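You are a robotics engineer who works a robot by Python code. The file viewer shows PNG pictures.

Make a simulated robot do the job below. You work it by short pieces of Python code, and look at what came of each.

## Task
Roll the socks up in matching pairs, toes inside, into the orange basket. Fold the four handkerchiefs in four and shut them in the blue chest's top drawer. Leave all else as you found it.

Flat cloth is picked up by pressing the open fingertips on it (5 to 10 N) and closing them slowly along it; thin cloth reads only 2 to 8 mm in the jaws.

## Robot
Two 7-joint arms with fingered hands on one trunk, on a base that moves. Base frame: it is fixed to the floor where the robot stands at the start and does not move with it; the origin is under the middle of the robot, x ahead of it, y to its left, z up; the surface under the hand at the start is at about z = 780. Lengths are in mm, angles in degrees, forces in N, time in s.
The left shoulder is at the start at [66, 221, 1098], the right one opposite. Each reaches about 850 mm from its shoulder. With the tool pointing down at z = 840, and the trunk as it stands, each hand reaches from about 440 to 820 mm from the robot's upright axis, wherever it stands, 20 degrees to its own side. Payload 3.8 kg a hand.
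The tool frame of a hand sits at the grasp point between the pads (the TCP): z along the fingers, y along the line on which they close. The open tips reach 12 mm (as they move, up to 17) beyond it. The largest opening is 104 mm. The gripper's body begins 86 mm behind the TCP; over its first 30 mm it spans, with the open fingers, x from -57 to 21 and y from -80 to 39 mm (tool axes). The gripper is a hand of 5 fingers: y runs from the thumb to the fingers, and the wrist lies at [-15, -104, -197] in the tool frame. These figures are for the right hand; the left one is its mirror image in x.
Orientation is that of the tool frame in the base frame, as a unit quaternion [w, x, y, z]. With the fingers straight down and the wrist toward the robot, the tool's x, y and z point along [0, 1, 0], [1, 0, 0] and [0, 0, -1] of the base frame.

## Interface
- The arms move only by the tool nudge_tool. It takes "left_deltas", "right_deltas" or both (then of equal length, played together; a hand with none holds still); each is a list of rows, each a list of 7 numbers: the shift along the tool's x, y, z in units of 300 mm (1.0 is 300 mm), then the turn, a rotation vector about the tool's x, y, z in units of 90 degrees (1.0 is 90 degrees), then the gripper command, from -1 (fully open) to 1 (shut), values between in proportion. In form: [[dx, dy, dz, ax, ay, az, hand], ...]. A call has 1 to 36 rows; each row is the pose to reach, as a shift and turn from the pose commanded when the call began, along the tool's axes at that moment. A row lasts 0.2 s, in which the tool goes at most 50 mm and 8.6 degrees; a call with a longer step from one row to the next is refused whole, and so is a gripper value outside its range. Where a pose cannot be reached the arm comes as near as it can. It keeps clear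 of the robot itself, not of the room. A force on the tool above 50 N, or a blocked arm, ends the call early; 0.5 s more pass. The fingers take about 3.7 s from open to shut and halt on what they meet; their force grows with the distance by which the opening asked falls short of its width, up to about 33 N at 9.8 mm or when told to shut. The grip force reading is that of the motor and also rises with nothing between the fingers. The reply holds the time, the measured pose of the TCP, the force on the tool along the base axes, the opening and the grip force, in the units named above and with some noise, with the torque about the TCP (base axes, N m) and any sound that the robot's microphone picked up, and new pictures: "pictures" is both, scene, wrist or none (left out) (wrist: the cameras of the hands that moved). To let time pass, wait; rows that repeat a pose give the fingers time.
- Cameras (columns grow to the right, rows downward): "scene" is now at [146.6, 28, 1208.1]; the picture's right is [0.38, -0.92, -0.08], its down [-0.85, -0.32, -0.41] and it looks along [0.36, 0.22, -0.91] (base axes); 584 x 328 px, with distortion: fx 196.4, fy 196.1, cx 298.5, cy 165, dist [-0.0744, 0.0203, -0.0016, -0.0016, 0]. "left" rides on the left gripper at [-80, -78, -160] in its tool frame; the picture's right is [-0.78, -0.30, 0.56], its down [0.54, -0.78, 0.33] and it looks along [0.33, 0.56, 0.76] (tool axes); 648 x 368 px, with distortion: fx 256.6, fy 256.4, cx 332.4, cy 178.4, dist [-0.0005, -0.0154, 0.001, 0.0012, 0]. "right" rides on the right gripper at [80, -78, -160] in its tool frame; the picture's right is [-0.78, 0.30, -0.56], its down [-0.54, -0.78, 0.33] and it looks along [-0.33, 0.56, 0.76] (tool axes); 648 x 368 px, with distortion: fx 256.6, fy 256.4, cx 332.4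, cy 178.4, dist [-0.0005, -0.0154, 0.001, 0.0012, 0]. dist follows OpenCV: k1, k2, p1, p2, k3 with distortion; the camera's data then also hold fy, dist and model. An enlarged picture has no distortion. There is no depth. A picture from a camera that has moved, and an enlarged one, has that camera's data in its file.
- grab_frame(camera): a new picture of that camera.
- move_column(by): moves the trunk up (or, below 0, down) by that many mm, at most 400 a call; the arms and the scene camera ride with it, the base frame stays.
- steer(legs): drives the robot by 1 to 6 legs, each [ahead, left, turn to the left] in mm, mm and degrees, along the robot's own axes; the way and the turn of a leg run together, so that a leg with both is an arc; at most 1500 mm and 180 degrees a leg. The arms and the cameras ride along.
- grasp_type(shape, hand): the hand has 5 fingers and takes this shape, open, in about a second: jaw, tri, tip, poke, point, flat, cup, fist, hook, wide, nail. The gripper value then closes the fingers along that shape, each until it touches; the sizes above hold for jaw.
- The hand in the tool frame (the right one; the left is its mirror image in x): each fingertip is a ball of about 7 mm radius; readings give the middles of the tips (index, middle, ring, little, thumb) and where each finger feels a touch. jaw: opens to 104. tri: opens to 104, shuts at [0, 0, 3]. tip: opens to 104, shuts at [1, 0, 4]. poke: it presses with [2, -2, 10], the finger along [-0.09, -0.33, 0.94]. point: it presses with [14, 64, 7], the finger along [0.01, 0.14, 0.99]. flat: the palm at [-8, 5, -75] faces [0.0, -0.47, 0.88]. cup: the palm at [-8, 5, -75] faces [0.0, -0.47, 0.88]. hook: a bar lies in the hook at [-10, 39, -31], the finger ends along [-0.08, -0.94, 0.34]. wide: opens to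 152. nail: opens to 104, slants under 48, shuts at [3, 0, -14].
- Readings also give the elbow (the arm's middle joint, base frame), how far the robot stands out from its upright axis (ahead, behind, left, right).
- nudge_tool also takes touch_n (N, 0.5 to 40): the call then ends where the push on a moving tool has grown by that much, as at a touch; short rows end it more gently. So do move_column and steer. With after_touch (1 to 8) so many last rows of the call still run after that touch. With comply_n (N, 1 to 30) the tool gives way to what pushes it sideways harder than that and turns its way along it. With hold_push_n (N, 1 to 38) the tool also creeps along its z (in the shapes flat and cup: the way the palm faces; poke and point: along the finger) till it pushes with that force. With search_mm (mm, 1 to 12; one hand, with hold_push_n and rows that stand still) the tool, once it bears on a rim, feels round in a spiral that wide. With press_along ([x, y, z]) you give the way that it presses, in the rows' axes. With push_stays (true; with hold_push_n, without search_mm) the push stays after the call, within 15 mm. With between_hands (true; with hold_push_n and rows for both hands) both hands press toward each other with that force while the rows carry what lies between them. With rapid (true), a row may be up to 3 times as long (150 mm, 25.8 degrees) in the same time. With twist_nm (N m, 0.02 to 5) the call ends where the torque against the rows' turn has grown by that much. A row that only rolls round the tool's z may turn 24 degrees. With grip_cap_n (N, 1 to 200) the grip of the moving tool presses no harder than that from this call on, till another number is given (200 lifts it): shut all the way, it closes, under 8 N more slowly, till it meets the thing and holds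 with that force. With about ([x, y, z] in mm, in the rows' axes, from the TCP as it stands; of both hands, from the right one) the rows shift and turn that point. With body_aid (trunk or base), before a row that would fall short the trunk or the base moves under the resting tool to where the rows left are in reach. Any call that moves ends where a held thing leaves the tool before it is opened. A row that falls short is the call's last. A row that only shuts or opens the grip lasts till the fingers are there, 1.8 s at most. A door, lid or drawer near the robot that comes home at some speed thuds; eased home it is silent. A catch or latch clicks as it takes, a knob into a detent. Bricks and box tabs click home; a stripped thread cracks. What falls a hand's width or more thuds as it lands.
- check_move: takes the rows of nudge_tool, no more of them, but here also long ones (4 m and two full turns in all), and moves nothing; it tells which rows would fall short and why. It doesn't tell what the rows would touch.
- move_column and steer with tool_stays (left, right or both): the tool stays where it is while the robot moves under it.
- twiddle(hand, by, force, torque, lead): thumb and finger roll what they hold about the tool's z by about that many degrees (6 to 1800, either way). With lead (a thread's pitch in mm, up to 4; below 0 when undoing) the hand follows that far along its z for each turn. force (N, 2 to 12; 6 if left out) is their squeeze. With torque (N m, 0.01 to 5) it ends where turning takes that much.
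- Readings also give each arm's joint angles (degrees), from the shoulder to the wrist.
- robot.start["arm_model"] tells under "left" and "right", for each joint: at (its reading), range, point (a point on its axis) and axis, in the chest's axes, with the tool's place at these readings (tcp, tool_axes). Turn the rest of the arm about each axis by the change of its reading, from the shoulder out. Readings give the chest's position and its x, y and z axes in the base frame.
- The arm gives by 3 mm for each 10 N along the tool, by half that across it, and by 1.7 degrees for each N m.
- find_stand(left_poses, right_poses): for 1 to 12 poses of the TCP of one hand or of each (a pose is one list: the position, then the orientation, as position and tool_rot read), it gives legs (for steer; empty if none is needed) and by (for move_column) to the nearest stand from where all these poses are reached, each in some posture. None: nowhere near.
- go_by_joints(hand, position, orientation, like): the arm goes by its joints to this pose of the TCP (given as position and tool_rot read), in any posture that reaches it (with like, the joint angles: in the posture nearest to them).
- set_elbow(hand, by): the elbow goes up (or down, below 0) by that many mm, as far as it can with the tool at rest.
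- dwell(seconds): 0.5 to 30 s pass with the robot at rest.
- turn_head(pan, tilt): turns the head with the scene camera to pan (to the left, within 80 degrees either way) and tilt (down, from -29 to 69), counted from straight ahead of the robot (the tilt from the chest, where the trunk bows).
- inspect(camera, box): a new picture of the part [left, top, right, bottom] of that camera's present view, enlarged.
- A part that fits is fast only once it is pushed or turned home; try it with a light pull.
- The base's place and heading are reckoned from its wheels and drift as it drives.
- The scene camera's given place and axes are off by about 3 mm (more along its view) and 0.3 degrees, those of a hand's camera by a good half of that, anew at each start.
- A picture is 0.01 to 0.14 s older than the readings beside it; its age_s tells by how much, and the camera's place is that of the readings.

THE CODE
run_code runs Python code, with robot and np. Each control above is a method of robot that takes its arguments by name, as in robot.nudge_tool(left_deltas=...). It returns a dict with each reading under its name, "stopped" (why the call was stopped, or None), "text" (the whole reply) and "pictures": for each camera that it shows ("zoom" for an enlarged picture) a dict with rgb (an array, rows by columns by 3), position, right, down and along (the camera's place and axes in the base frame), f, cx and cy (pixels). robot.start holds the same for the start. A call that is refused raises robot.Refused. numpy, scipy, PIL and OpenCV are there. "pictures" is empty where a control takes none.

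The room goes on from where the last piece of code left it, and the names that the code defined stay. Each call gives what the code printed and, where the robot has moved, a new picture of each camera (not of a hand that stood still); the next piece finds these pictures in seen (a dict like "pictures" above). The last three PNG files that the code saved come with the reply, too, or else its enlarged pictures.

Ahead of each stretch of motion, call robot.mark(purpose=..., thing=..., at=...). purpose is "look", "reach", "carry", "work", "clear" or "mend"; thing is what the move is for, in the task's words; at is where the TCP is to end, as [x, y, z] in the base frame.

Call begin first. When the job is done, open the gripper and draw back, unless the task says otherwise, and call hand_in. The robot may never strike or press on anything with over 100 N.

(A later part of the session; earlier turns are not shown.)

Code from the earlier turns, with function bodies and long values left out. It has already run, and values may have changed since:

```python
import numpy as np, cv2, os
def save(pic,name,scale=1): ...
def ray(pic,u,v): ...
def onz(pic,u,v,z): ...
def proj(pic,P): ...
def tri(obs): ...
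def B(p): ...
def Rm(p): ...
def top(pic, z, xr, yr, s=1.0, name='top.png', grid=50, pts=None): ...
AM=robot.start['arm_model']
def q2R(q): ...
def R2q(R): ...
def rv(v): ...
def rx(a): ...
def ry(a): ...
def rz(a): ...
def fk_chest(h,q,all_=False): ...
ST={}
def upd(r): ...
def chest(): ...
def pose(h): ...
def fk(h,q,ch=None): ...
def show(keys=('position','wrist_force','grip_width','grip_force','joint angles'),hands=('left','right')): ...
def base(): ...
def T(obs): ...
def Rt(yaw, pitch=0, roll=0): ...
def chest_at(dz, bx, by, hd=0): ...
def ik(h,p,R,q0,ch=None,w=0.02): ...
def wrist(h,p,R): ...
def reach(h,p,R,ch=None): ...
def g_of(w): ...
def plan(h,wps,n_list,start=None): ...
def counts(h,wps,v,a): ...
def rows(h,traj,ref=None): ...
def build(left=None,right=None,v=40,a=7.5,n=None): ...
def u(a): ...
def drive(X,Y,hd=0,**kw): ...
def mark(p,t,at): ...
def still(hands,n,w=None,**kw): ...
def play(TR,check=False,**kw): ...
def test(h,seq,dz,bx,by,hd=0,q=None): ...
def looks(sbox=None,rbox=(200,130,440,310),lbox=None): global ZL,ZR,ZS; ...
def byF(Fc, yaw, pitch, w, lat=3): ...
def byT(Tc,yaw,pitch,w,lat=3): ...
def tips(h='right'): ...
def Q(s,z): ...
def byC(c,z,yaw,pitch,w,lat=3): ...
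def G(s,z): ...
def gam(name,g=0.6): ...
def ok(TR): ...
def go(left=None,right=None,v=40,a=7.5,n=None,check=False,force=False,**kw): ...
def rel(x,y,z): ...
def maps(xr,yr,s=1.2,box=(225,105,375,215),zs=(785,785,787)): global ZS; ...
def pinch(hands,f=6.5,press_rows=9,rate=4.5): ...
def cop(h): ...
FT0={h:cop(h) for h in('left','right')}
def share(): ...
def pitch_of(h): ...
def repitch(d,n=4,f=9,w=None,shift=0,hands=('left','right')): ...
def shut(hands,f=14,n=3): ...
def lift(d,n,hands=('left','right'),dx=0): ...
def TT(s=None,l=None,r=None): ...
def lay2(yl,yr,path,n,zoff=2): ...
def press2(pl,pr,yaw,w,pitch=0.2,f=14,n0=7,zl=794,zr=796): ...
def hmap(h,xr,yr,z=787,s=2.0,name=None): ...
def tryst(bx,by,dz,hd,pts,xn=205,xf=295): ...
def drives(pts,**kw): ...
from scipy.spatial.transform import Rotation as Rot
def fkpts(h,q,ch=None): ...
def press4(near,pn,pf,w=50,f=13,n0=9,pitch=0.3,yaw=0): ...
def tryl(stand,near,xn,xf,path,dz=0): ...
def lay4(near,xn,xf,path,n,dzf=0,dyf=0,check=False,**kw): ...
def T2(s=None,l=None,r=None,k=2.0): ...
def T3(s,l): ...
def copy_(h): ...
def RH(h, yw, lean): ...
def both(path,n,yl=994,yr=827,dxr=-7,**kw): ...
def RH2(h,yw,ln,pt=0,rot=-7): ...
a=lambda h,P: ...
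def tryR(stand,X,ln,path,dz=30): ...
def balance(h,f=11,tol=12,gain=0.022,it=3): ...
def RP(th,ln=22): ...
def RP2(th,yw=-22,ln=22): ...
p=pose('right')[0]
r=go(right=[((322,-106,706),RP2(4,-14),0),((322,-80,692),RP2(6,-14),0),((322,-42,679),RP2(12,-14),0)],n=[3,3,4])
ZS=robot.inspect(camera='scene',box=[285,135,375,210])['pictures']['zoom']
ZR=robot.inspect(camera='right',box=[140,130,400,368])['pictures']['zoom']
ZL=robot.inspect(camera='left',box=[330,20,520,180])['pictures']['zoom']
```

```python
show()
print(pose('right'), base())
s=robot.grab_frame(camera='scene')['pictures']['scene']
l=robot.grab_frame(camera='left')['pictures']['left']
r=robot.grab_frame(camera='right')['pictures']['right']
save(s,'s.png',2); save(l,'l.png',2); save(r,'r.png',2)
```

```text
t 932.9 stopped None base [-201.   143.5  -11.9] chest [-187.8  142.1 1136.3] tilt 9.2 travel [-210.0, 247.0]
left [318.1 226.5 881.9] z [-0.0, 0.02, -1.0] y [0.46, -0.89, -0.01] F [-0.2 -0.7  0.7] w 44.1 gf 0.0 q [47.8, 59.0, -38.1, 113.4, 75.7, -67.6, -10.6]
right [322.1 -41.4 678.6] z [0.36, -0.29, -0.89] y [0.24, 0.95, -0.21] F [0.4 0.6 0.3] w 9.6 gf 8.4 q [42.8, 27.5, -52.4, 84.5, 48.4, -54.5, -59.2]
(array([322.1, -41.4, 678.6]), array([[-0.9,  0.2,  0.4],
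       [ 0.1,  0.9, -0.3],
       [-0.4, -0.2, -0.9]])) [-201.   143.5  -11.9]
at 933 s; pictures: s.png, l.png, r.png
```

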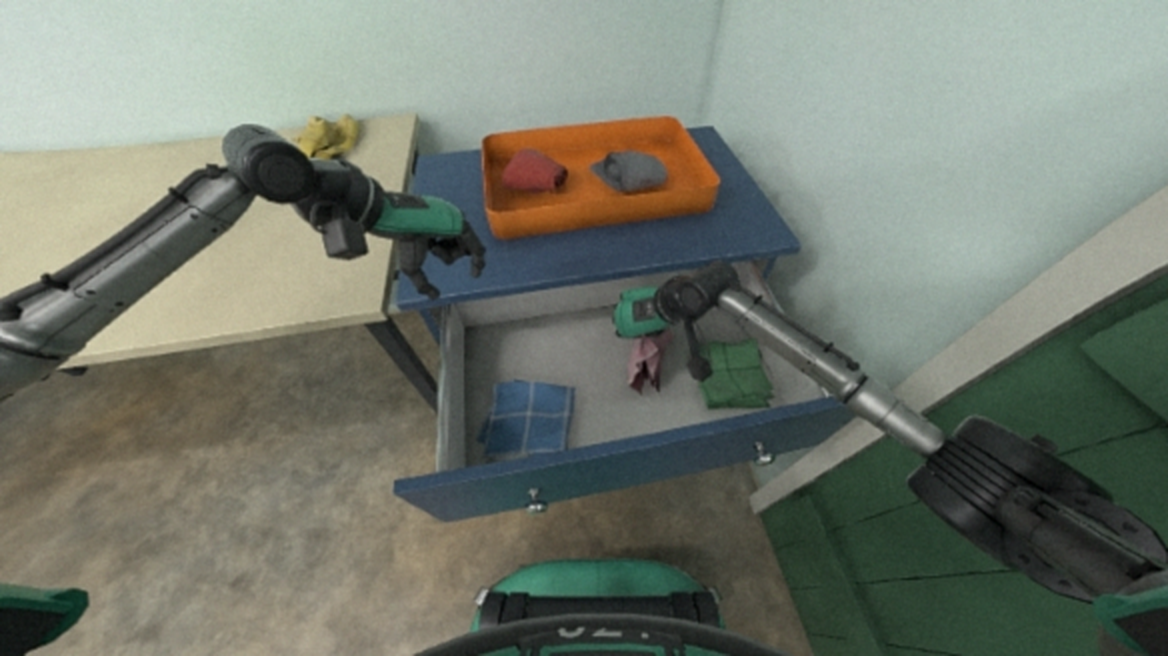

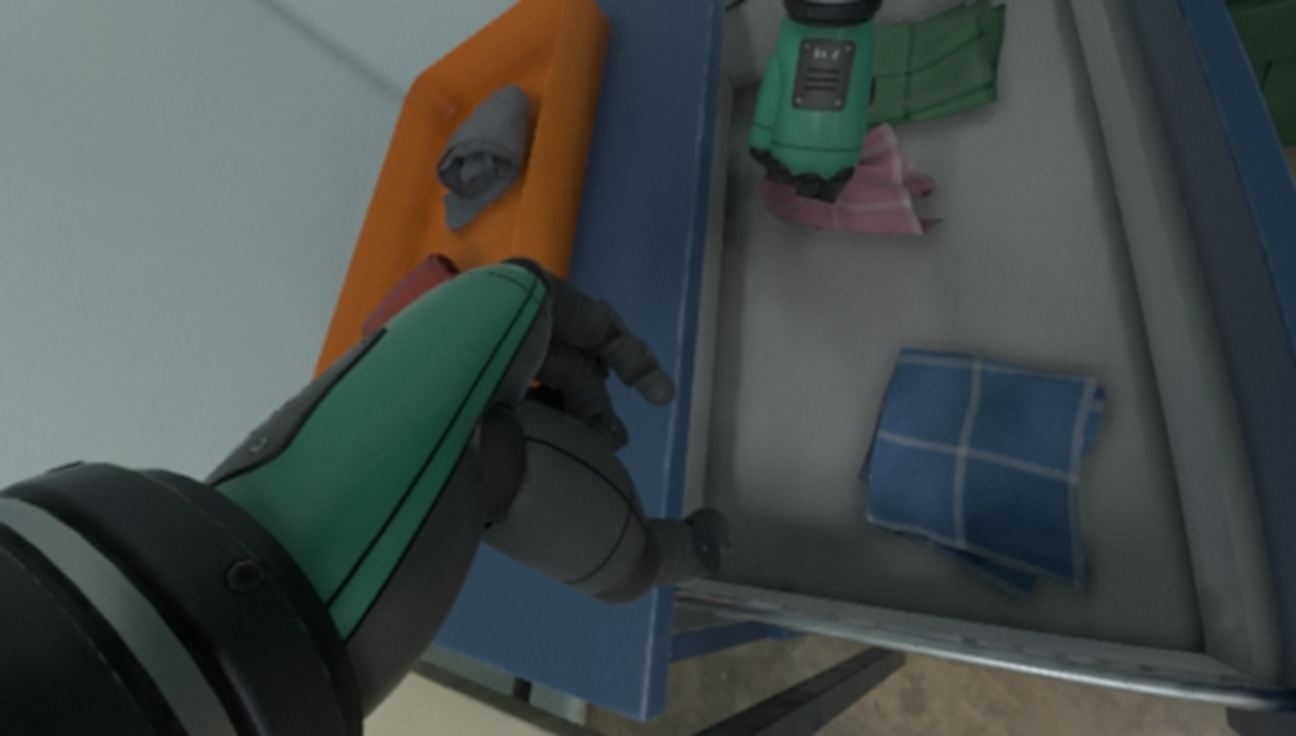

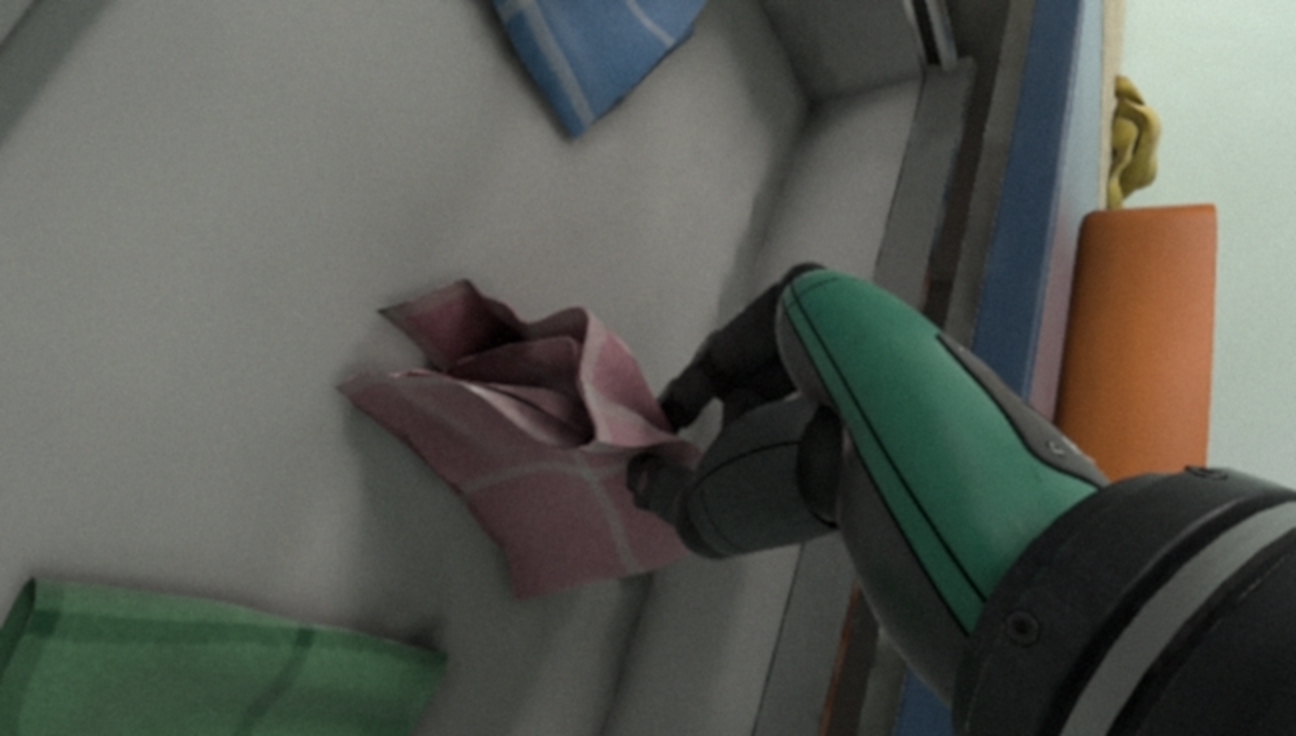

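```python
mark('carry','pink handkerchief into the drawer',(325,40,614))
r=go(right=[((323,-15,660),RP2(22,-12),0),((324,14,637),RP2(34,-10),0)],n=[4,4])
show()
s=robot.grab_frame(camera='scene')['pictures']['scene']
l=robot.inspect(camera='left',box=[340,30,520,150])['pictures']['zoom']
rr=robot.inspect(camera='right',box=[100,100,400,340])['pictures']['zoom']
save(l,'l.png',1); save(rr,'r.png',1)
```

```text
>> ['stops so far: 1']
t 935.3 stopped None base [-201.   143.5  -11.9] chest [-187.9  142.  1136.3] tilt 9.2 travel [-210.0, 247.0]
left [318.1 226.5 882. ] z [-0.0, 0.02, -1.0] y [0.46, -0.89, -0.01] F [-0.3 -0.9  0.8] w 44.1 gf 0.0 q [47.8, 59.0, -38.1, 113.4, 75.7, -67.6, -10.6]
right [323.3  13.6 636.7] z [0.37, -0.57, -0.73] y [0.17, 0.82, -0.55] F [0.5 0.8 0.2] w 9.7 gf 9.3 q [48.1, 11.1, -65.4, 70.9, 25.0, -63.5, -50.5]
at 935 s; pictures: scene, right, l.png, r.png
```

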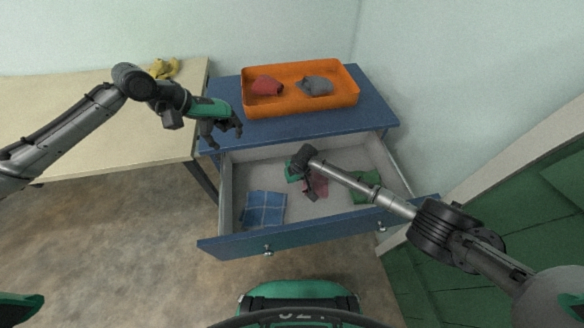

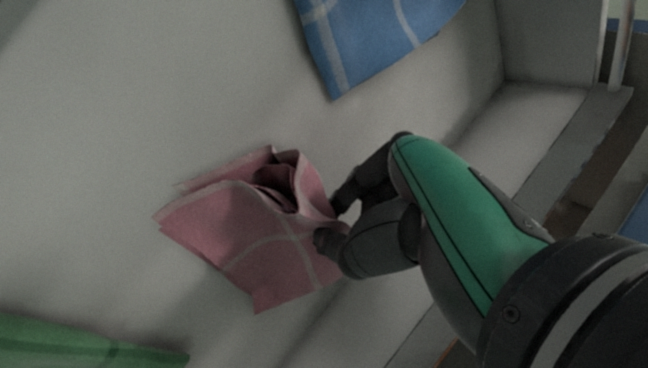

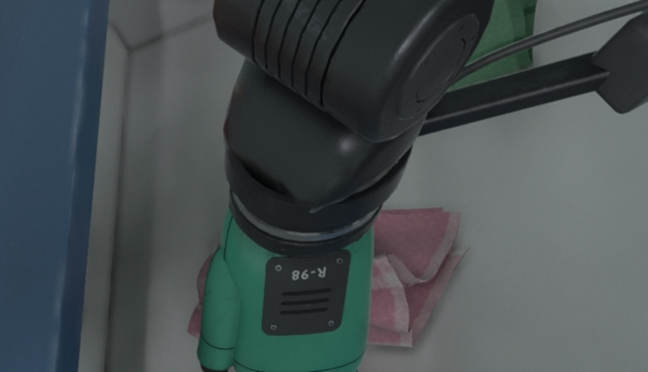

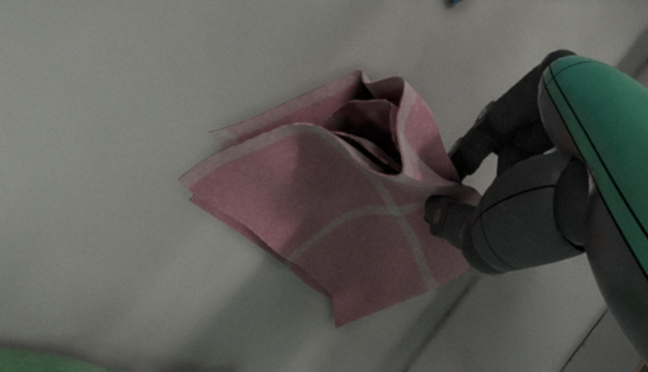

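```python
print(r.get('stopped') if isinstance(r,dict) else r)
print(r['text'][:600] if isinstance(r,dict) else '')
r=go(right=[((325,40,615),RP2(42,-8),0)],n=[4])
show()
print(tips('right'))
l=robot.inspect(camera='left',box=[340,50,520,180])['pictures']['zoom']
rr=robot.inspect(camera='right',box=[100,100,400,340])['pictures']['zoom']
save(l,'l.png',1); save(rr,'r.png',1)
```

```text
None
time_s: 935.3
left_position: [227.0, 317.7, 882.0]
left_tool_rot: [-0.008, 0.918, 0.396, 0.0]
left_wrist_force: [0.0, -0.9, 0.8]
left_ft_torque: [0.16, 0.02, -0.02]
left_grip_width: 44.1
left_grip_force: 0.0
left_shape: tip
left_fingertips: [[-0.5, 28.4, 4.7], [9.2, -3.2, -47.2], [25.1, -7.0, -54.5], [35.4, -9.0, -61.8], [-0.4, -29.8, 3.1]]
left_joint angles: [47.8, 59.0, -38.1, 113.4, 75.7, -67.6, -10.6]
left_elbow: [-120.8, 551.0, 1015.1]
right_position: [301.3, 118.1, 636.7]
right_tool_rot: [0.253, -0.129, 0.922, -0.262]
right_wrist_force: [0.2, 0.9, 0.2]
right_ft_torque: [-0.09, 0.02, -0.0
  >> ['stops so far: 1']
t 936.6 stopped None base [-201.   143.5  -11.9] chest [-187.8  141.9 1136.3] tilt 9.2 travel [-210.0, 247.0]
left [318.  226.4 882. ] z [-0.0, 0.02, -1.0] y [0.46, -0.89, -0.01] F [-0.2 -0.6  0.6] w 44.1 gf 0.1 q [47.8, 59.0, -38.1, 113.4, 75.7, -67.6, -10.6]
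right [325.4  40.4 616.1] z [0.37, -0.66, -0.65] y [0.14, 0.73, -0.66] F [0.5 0.5 0.2] w 9.7 gf 8.8 q [50.2, 0.7, -70.1, 57.4, 19.3, -64.8, -49.5]
[[326.7  43.5 608.5]
 [310.4  78.1 660. ]
 [323.9  84.4 670.2]
 [333.   87.6 679.5]
 [325.8  32.9 620.8]]
at 937 s; pictures: scene, right, l.png, r.png
```

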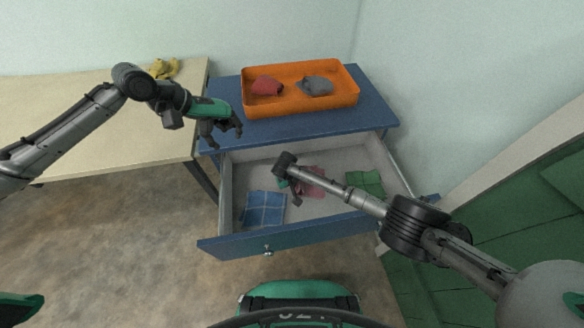

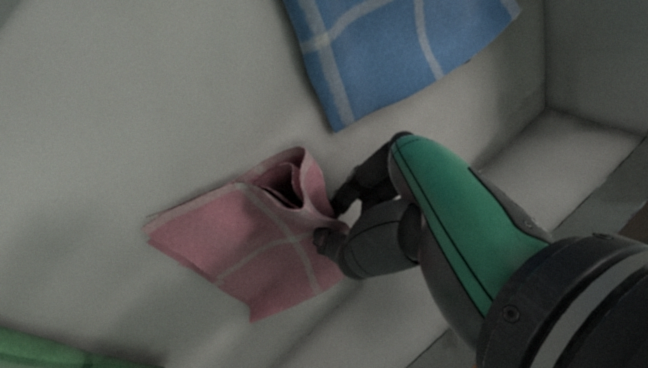

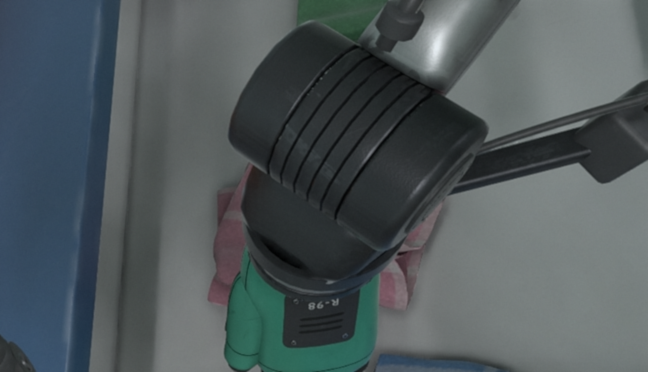

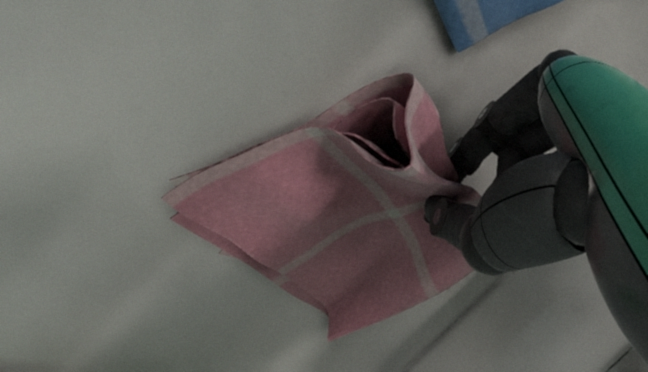

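```python
mark('clear','pink handkerchief',(322,100,690))
r=go(right=[((326,45,620),RP2(42,-8),22),((327,58,623),RP2(42,-8),36),((328,88,630),RP2(40,-8),40)],n=[3,3,4])
show()
print(tips('right'))
rr=robot.inspect(camera='right',box=[100,100,400,360])['pictures']['zoom']
save(rr,'r.png',1)
```

```text
>> ['stops so far: 1']
t 939.1 stopped None base [-201.1  143.4  -11.9] chest [-187.8  142.  1136.2] tilt 9.2 travel [-210.0, 247.0]
left [318.1 226.6 882.2] z [-0.0, 0.02, -1.0] y [0.46, -0.89, -0.01] F [-0.1 -0.5  0.7] w 44.1 gf 0.0 q [47.8, 59.0, -38.1, 113.5, 75.7, -67.7, -10.6]
right [327.9  87.8 629.5] z [0.38, -0.64, -0.67] y [0.14, 0.76, -0.64] F [0.3 0.5 0.7] w 38.5 gf 0.1 q [55.9, -3.9, -78.7, 54.1, 26.0, -63.7, -43.1]
[[332.8 106.  609. ]
 [317.2 115.7 666.6]
 [329.1 120.3 680.2]
 [335.8 126.5 688.8]
 [324.7  64.8 645.8]]
at 939 s; pictures: scene, right, r.png
```

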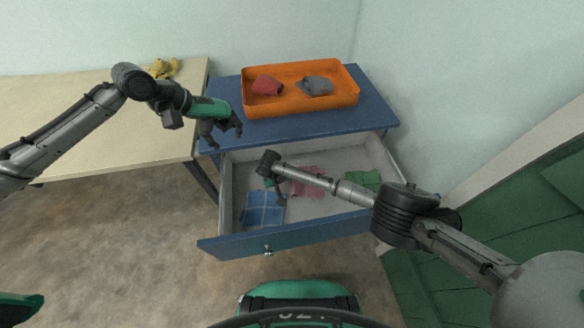

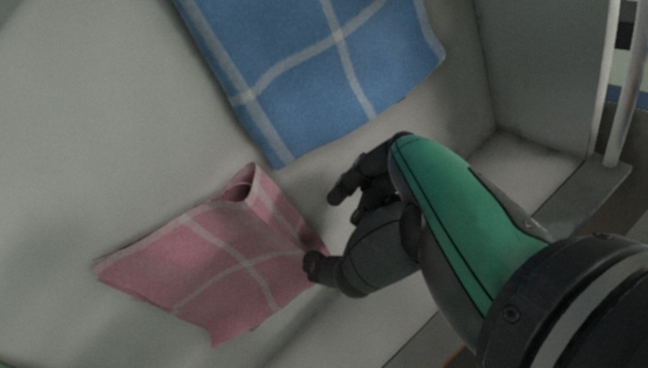

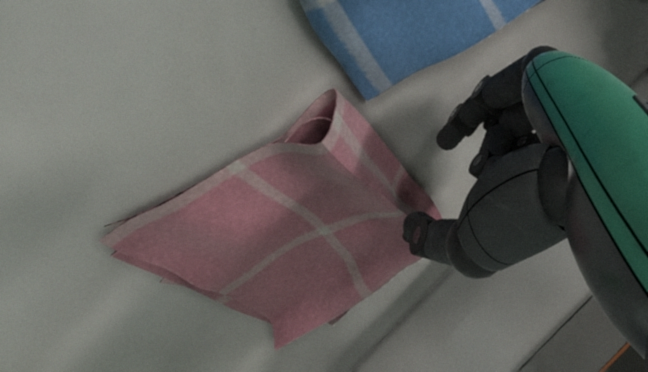

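```python
r=go(right=[((318,92,690),RP2(32,-10),40),((290,40,790),RP2(12,-16),40),((270,-40,860),RP2(0,-20),40)],n=[3,4,4])
show()
s=robot.inspect(camera='scene',box=[210,130,430,270])['pictures']['zoom']
l=robot.grab_frame(camera='left')['pictures']['left']
rr=robot.grab_frame(camera='right')['pictures']['right']
save(s,'s.png',1.5)
top(l,592,(100,470),(-310,310),2,'l.png',50)
top(rr,592,(100,470),(-310,310),2,'r.png',50)
```

```text
>> ['stops so far: 1']
t 941.7 stopped None base [-201.1  143.4  -11.9] chest [-188.   141.6 1136.1] tilt 9.2 travel [-210.0, 247.0]
left [317.8 226.4 881.9] z [-0.0, 0.02, -1.0] y [0.46, -0.89, -0.01] F [-0.4 -0.7  0.7] w 44.1 gf 0.0 q [47.8, 59.0, -38.1, 113.4, 75.7, -67.6, -10.6]
right [269.2 -40.8 859.3] z [0.35, -0.13, -0.93] y [0.35, 0.94, 0.0] F [0.4 0.7 0.1] w 38.6 gf 0.1 q [46.1, 44.3, -43.1, 115.5, 62.0, -65.0, -38.2]
at 942 s; pictures: scene, right, s.png, l.png, r.png
```

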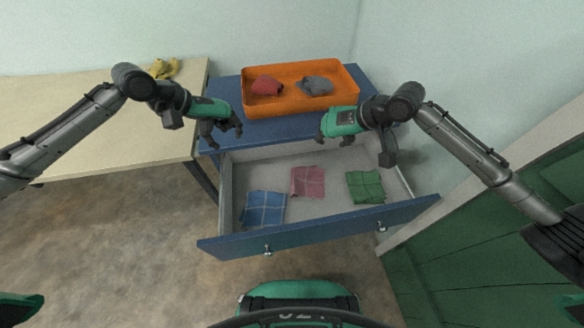

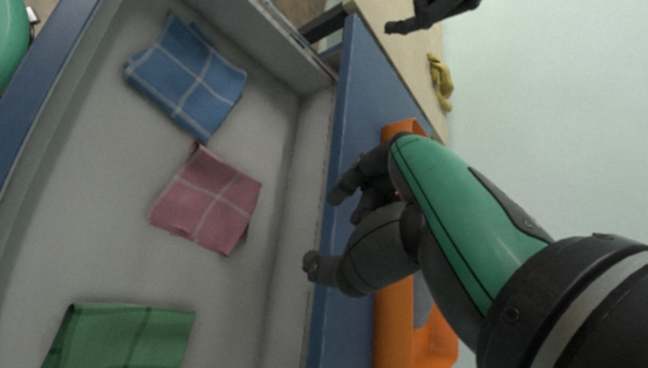

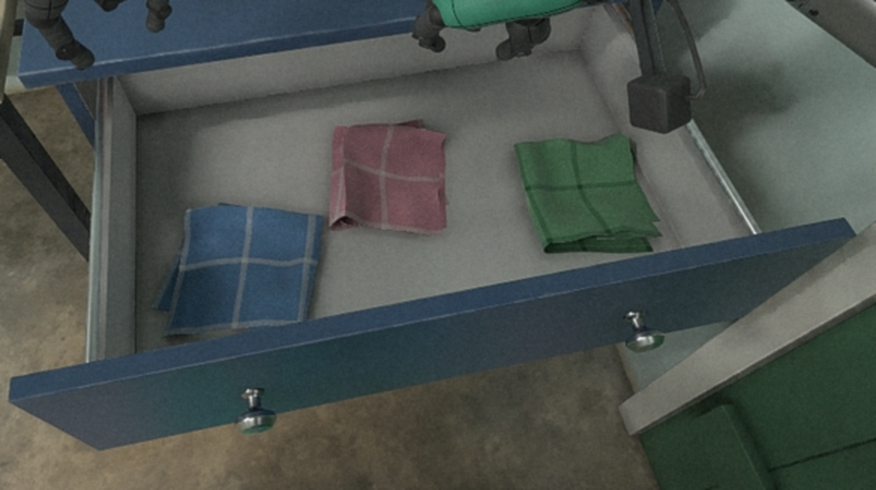

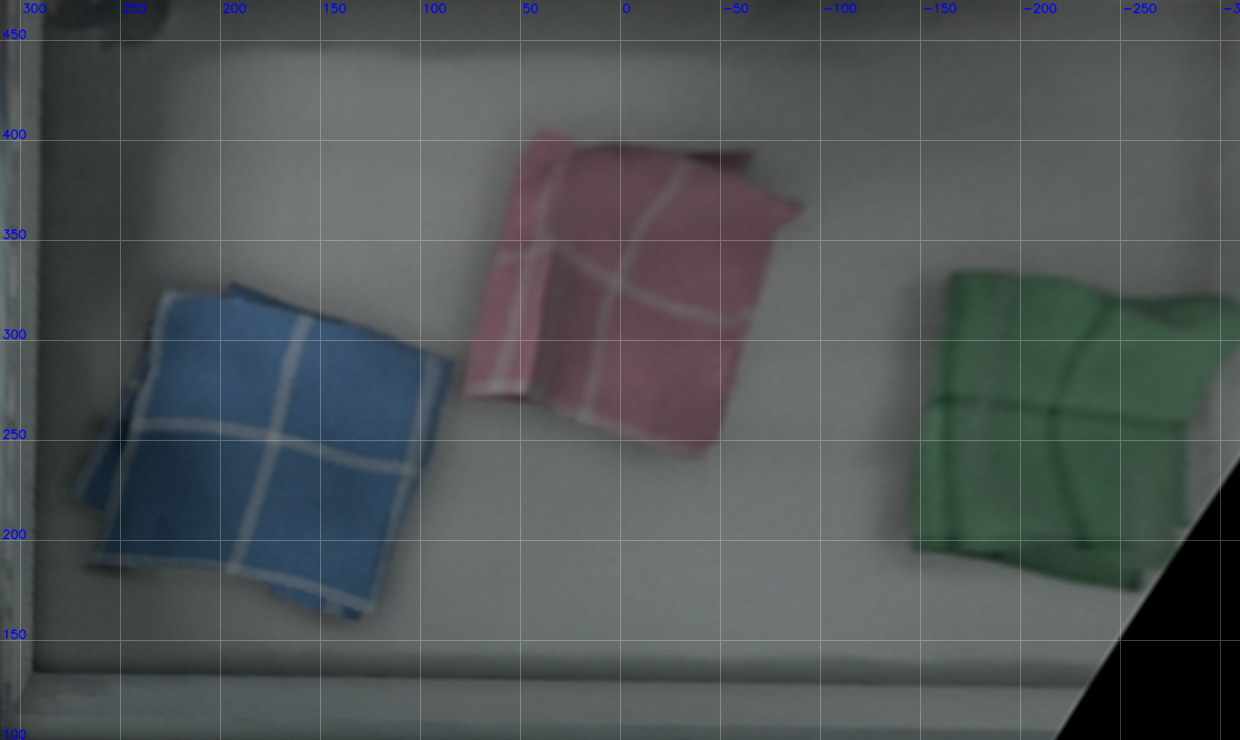

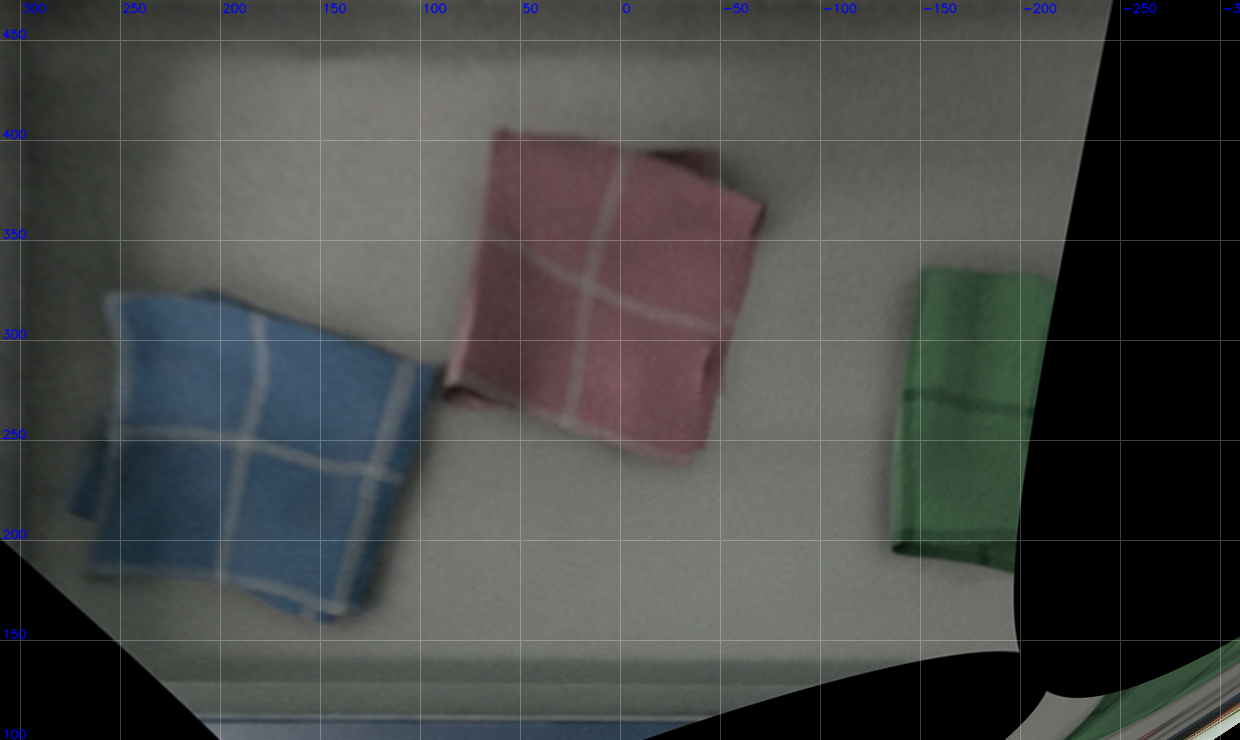

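```python
ZS=robot.inspect(camera='scene',box=[275,155,345,210])['pictures']['zoom']
ZL=robot.inspect(camera='left',box=[375,55,500,160])['pictures']['zoom']
ZR=robot.inspect(camera='right',box=[135,130,285,270])['pictures']['zoom']
save(ZS,'s.png',2); save(ZL,'l.png',2); save(ZR,'r.png',2)
```

```text
at 942 s; pictures: s.png, l.png, r.png
```

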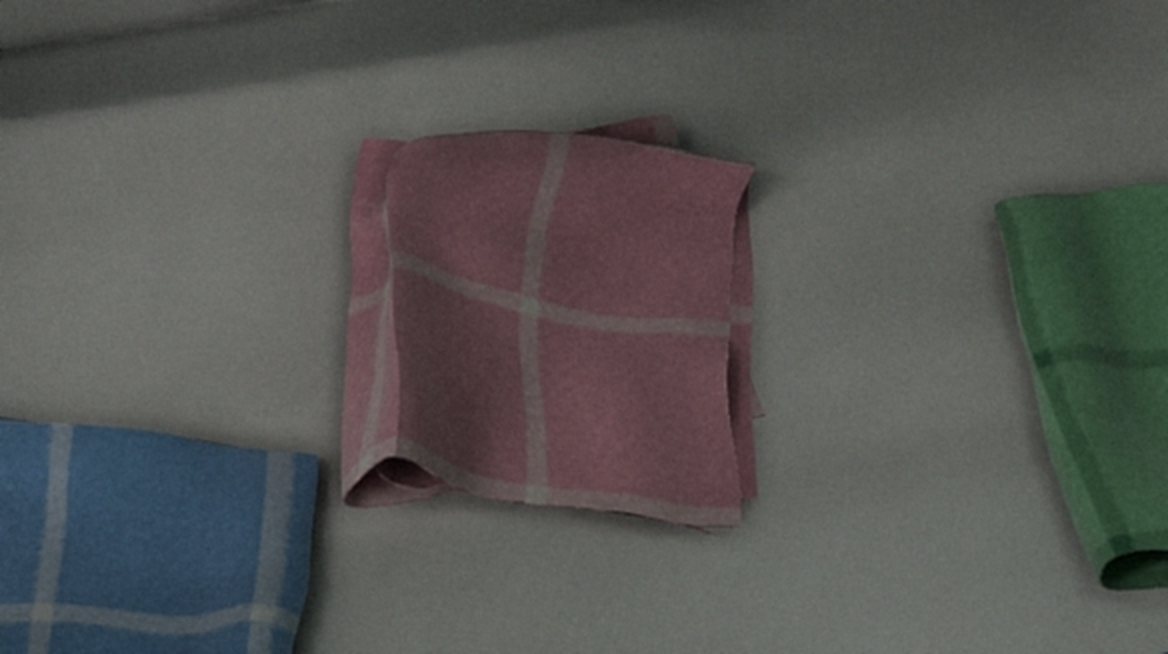

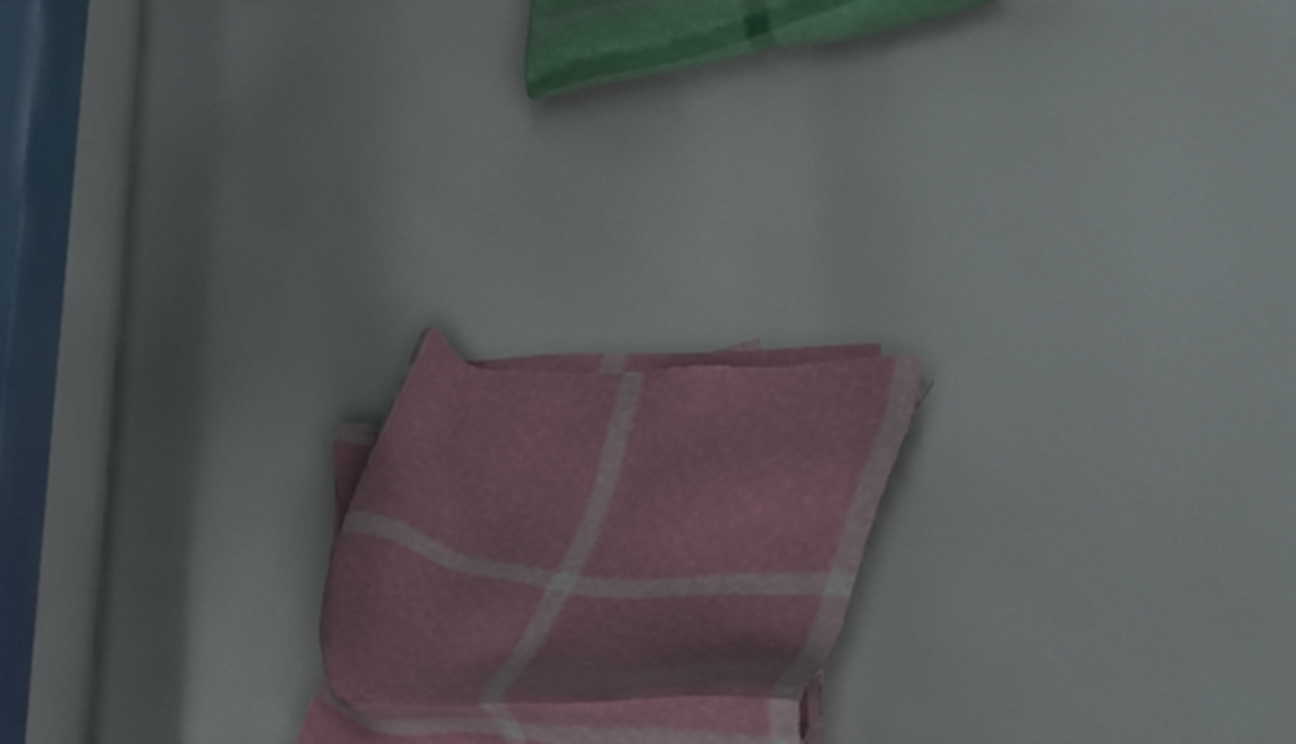

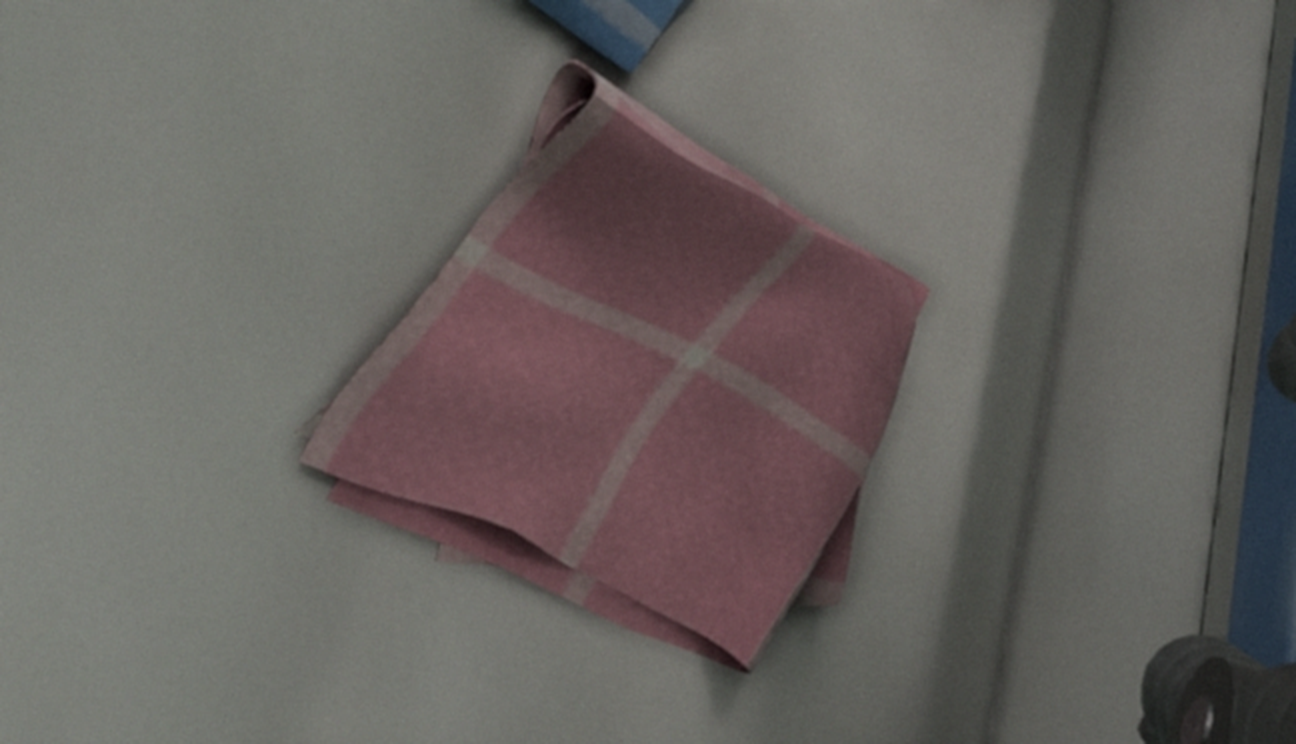

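```python
for nm,s_,l_,r_ in [('A',(738,525),(920,360),(303,463)),('B',(757,497),(880,345),(330,497)),('C',(763,414),(759,340),(437,560)),('D',(707,532),(932,382),(300,437)),
  ('topfar',(755,166),(432,328),(750,670)),('botfar',(672,116),(335,424),(840,603)),('loop',(398,440),(798,700),(598,85)),('x',(530,305),(565,580),(693,357)),('midcrest',(393,258),(490,707),(805,232))]:
    print(nm,T2(s_,l_,r_))
```

```text
A ([237.0, -37.0, 594.0], [3.2, 1.8, 2.3])
B ([245.0, -45.0, 594.0], [3.9, 2.2, 2.9])
C ([273.0, -56.0, 594.0], [3.4, 2.1, 2.5])
D ([235.0, -30.0, 594.0], [1.2, 1.5, 0.5])
topfar ([355.0, -75.0, 613.0], [3.7, 1.8, 2.5])
botfar ([384.0, -53.0, 610.0], [4.5, 2.9, 2.9])
loop ([265.0, 66.0, 633.0], [4.1, 2.9, 3.7])
x ([322.0, 10.0, 605.0], [3.2, 2.7, 2.5])
midcrest ([336.0, 52.0, 623.0], [2.9, 2.5, 2.2])
at 942 s; pictures: none, as the robot has not moved
```

```python
def simq(h,wps,ch=None,q0=None,nsub=4,verbose=True):
    q=np.array(ST[h+'_joint angles'] if q0 is None else q0,float)
    p0,R0=(pose(h) if q0 is None else (np.array(wps[0][0],float),wps[0][1]))
    out=[]
    for wp in wps:
        p1,R1=np.array(wp[0],float),wp[1]
        rv=Rot.from_matrix(R1@R0.T).as_rotvec()
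        for k in range(1,nsub+1):
            t=k/nsub; q,e,ea,el=ik(h,p0+(p1-p0)*t,Rot.from_rotvec(rv*t).as_matrix()@R0,q,ch)
        P=fkpts(h,q,ch); out.append(q)
        if verbose: print(h,p1.round(),'err',round(e,1),round(ea,1),'q',q.round(),'elbow',P[3].round(),'wrist',P[5].round())
        p0,R0=p1,R1
    return out
IDX={'right':np.array([0.5,58,4.6]),'left':np.array([-0.5,58,4.6])}
def tipat(h,P,R): return np.array(P,float)-R@IDX[h]
R1=Rt(0,9)
wps=[(tipat('right',(330,-10,760),Rt(20,9)),Rt(20,9),104),(tipat('right',(355,2,645),R1),R1,104),(tipat('right',(355,2,600),R1),R1,104),(tipat('right',(400,2,600),R1),R1,104),(tipat('right',(318,-57,597),Rt(0,14)),Rt(0,14),104),(tipat('right',(285,-57,597),Rt(0,14)),Rt(0,14),104)]
simq('right',wps)
go(right=wps,check=True);
print(AM['right']['range'])
```

```text
right [277. -30. 774.] err 0.0 0.0 q [ 42.  29. -44. 103.  37. -78.  15.] elbow [ -61. -236.  918.] wrist [214. -69. 985.]
right [298.   2. 659.] err 0.0 0.0 q [ 37.  17. -49.  84.  16. -68.  35.] elbow [ -60. -175.  886.] wrist [226. -13. 870.]
right [298.   2. 614.] err 0.0 0.0 q [ 36.  15. -51.  76.  14. -61.  35.] elbow [ -61. -164.  881.] wrist [226. -13. 825.]
right [343.   2. 614.] err 0.0 0.0 q [ 43.   8. -50.  62.  17. -57.  31.] elbow [ -24. -139.  898.] wrist [271. -13. 825.]
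right [263. -58. 615.] err 0.0 0.0 q [ 33.  24. -48.  84.  22. -65.  30.] elbow [ -87. -205.  886.] wrist [209. -72. 832.]
right [230. -58. 615.] err 0.0 0.0 q [ 28.  28. -47.  91.  21. -66.  33.] elbow [-114. -220.  883.] wrist [176. -72. 832.]
20 rows: ['every row is in reach']
[[-66.0, 170.0], [-23.0, 147.0], [-147.0, 147.0], [2.0, 144.0], [-164.0, 164.0], [-115.0, 115.0], [-172.0, 172.0]]
at 942 s; pictures: scene
```

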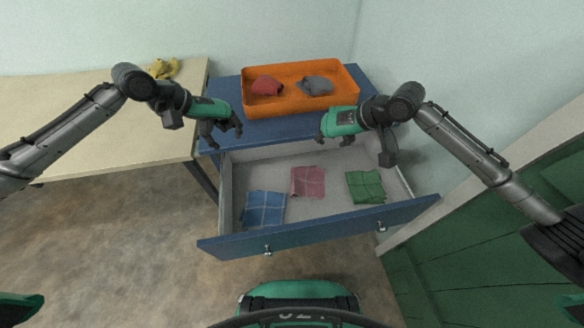

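```python
mark('work','pink handkerchief: slide it back to make room',tipat('right',(400,2,600),R1))
r=go(right=wps[:1]+[(tipat('right',(354,2,650),R1),R1,104),(tipat('right',(354,2,625),R1),R1,104)],n=[8,4,2])
FT0['right']=cop('right')
r=go(right=[(tipat('right',(354,2,602),R1),R1,104)],n=[3])
r=still(['right'],3,hold_push_n=8,press_along=list(R1.T@np.array([0,0,-1.])))
show(hands=['right']); print(tips('right')[[0,4]],copy_('right'))
looks((265,150,355,215),rbox=(180,100,460,330),lbox=(360,45,510,170))
```

```text
>> ['stops so far: 1']
  >> ['stops so far: 1']
  >> ['stops so far: 1']
t 947.2 stopped None base [-201.1  143.4  -11.9] chest [-188.3  141.7 1136.5] tilt 9.1 travel [-210.0, 247.0]
right [298.2   2.  610.4] z [-0.15, 0.0, -0.99] y [0.99, 0.0, -0.15] F [-0.4  0.7  5.6] w 96.6 gf 0.0 q [36.2, 14.9, -51.2, 75.9, 14.2, -59.7, 35.3]
[[354.6   2.3 599.7]
 [238.6   1.4 617.5]] (np.float64(5.0), np.float64(42.555819125722955))
at 948 s; pictures: scene, right, s.png, r.png, l.png
```

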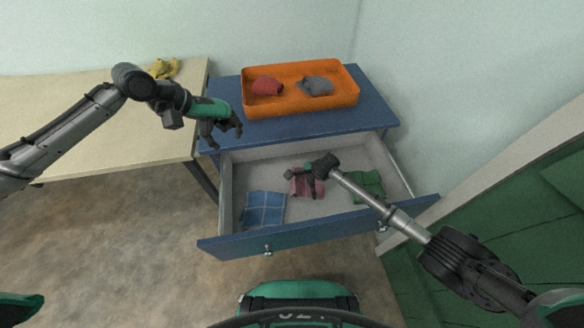

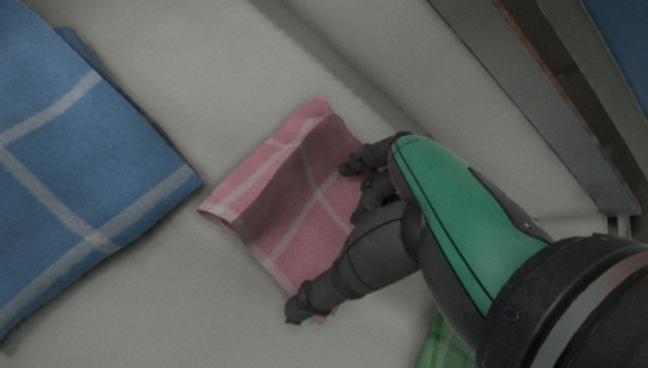

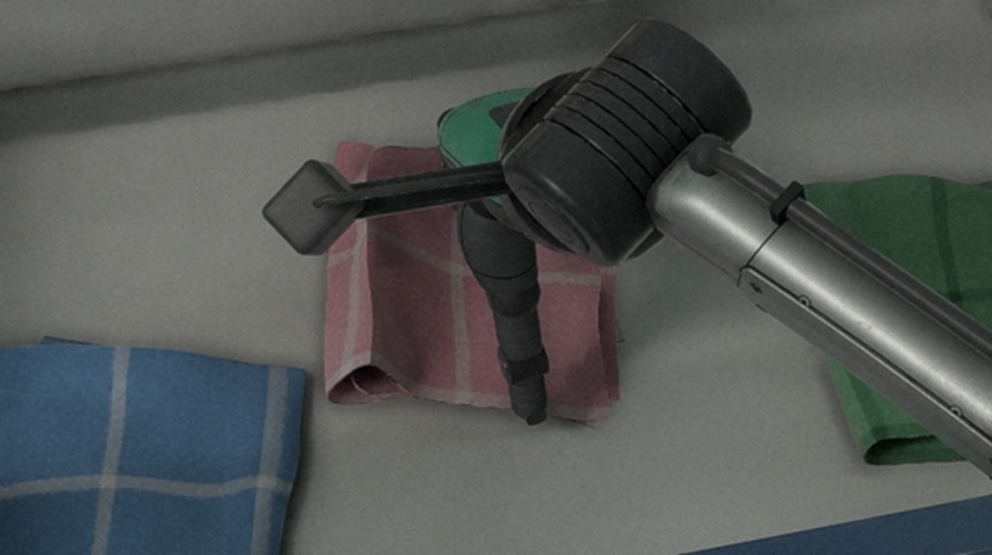

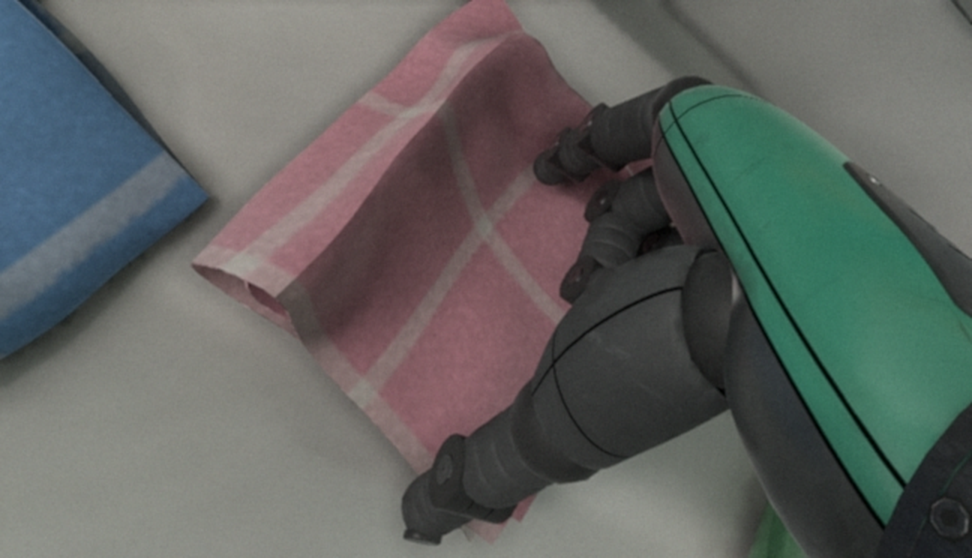

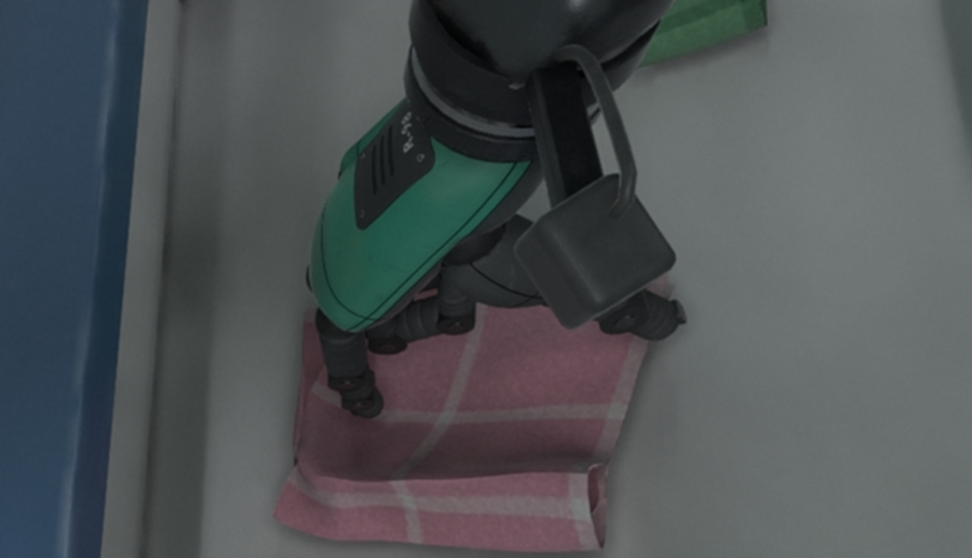

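```python
DN=lambda R:list(R.T@np.array([0,0,-1.]))
p,R=pose('right')
r=go(right=[(p+np.array([22,0,0]),R,None)],n=[4],hold_push_n=8,press_along=DN(R))
show(hands=['right']); print(tips('right')[[0,4]],copy_('right'))
looks((265,150,355,215),rbox=(180,100,460,330),lbox=(360,45,510,170))
```

```text
>> ['stops so far: 1']
t 951.5 stopped None base [-201.1  143.4  -11.9] chest [-188.6  141.7 1136.4] tilt 9.1 travel [-210.0, 247.0]
right [320.5   1.6 611.5] z [-0.15, 0.01, -0.99] y [0.99, 0.01, -0.15] F [-1.7  0.8  7.4] w 91.6 gf 0.0 q [39.3, 12.1, -50.8, 69.8, 15.3, -57.9, 33.3]
[[365.5   2.5 600.2]
 [260.9   1.  618.4]] (np.float64(6.800000000000001), np.float64(52.52115493641084))
at 952 s; pictures: scene, right, s.png, r.png, l.png
```

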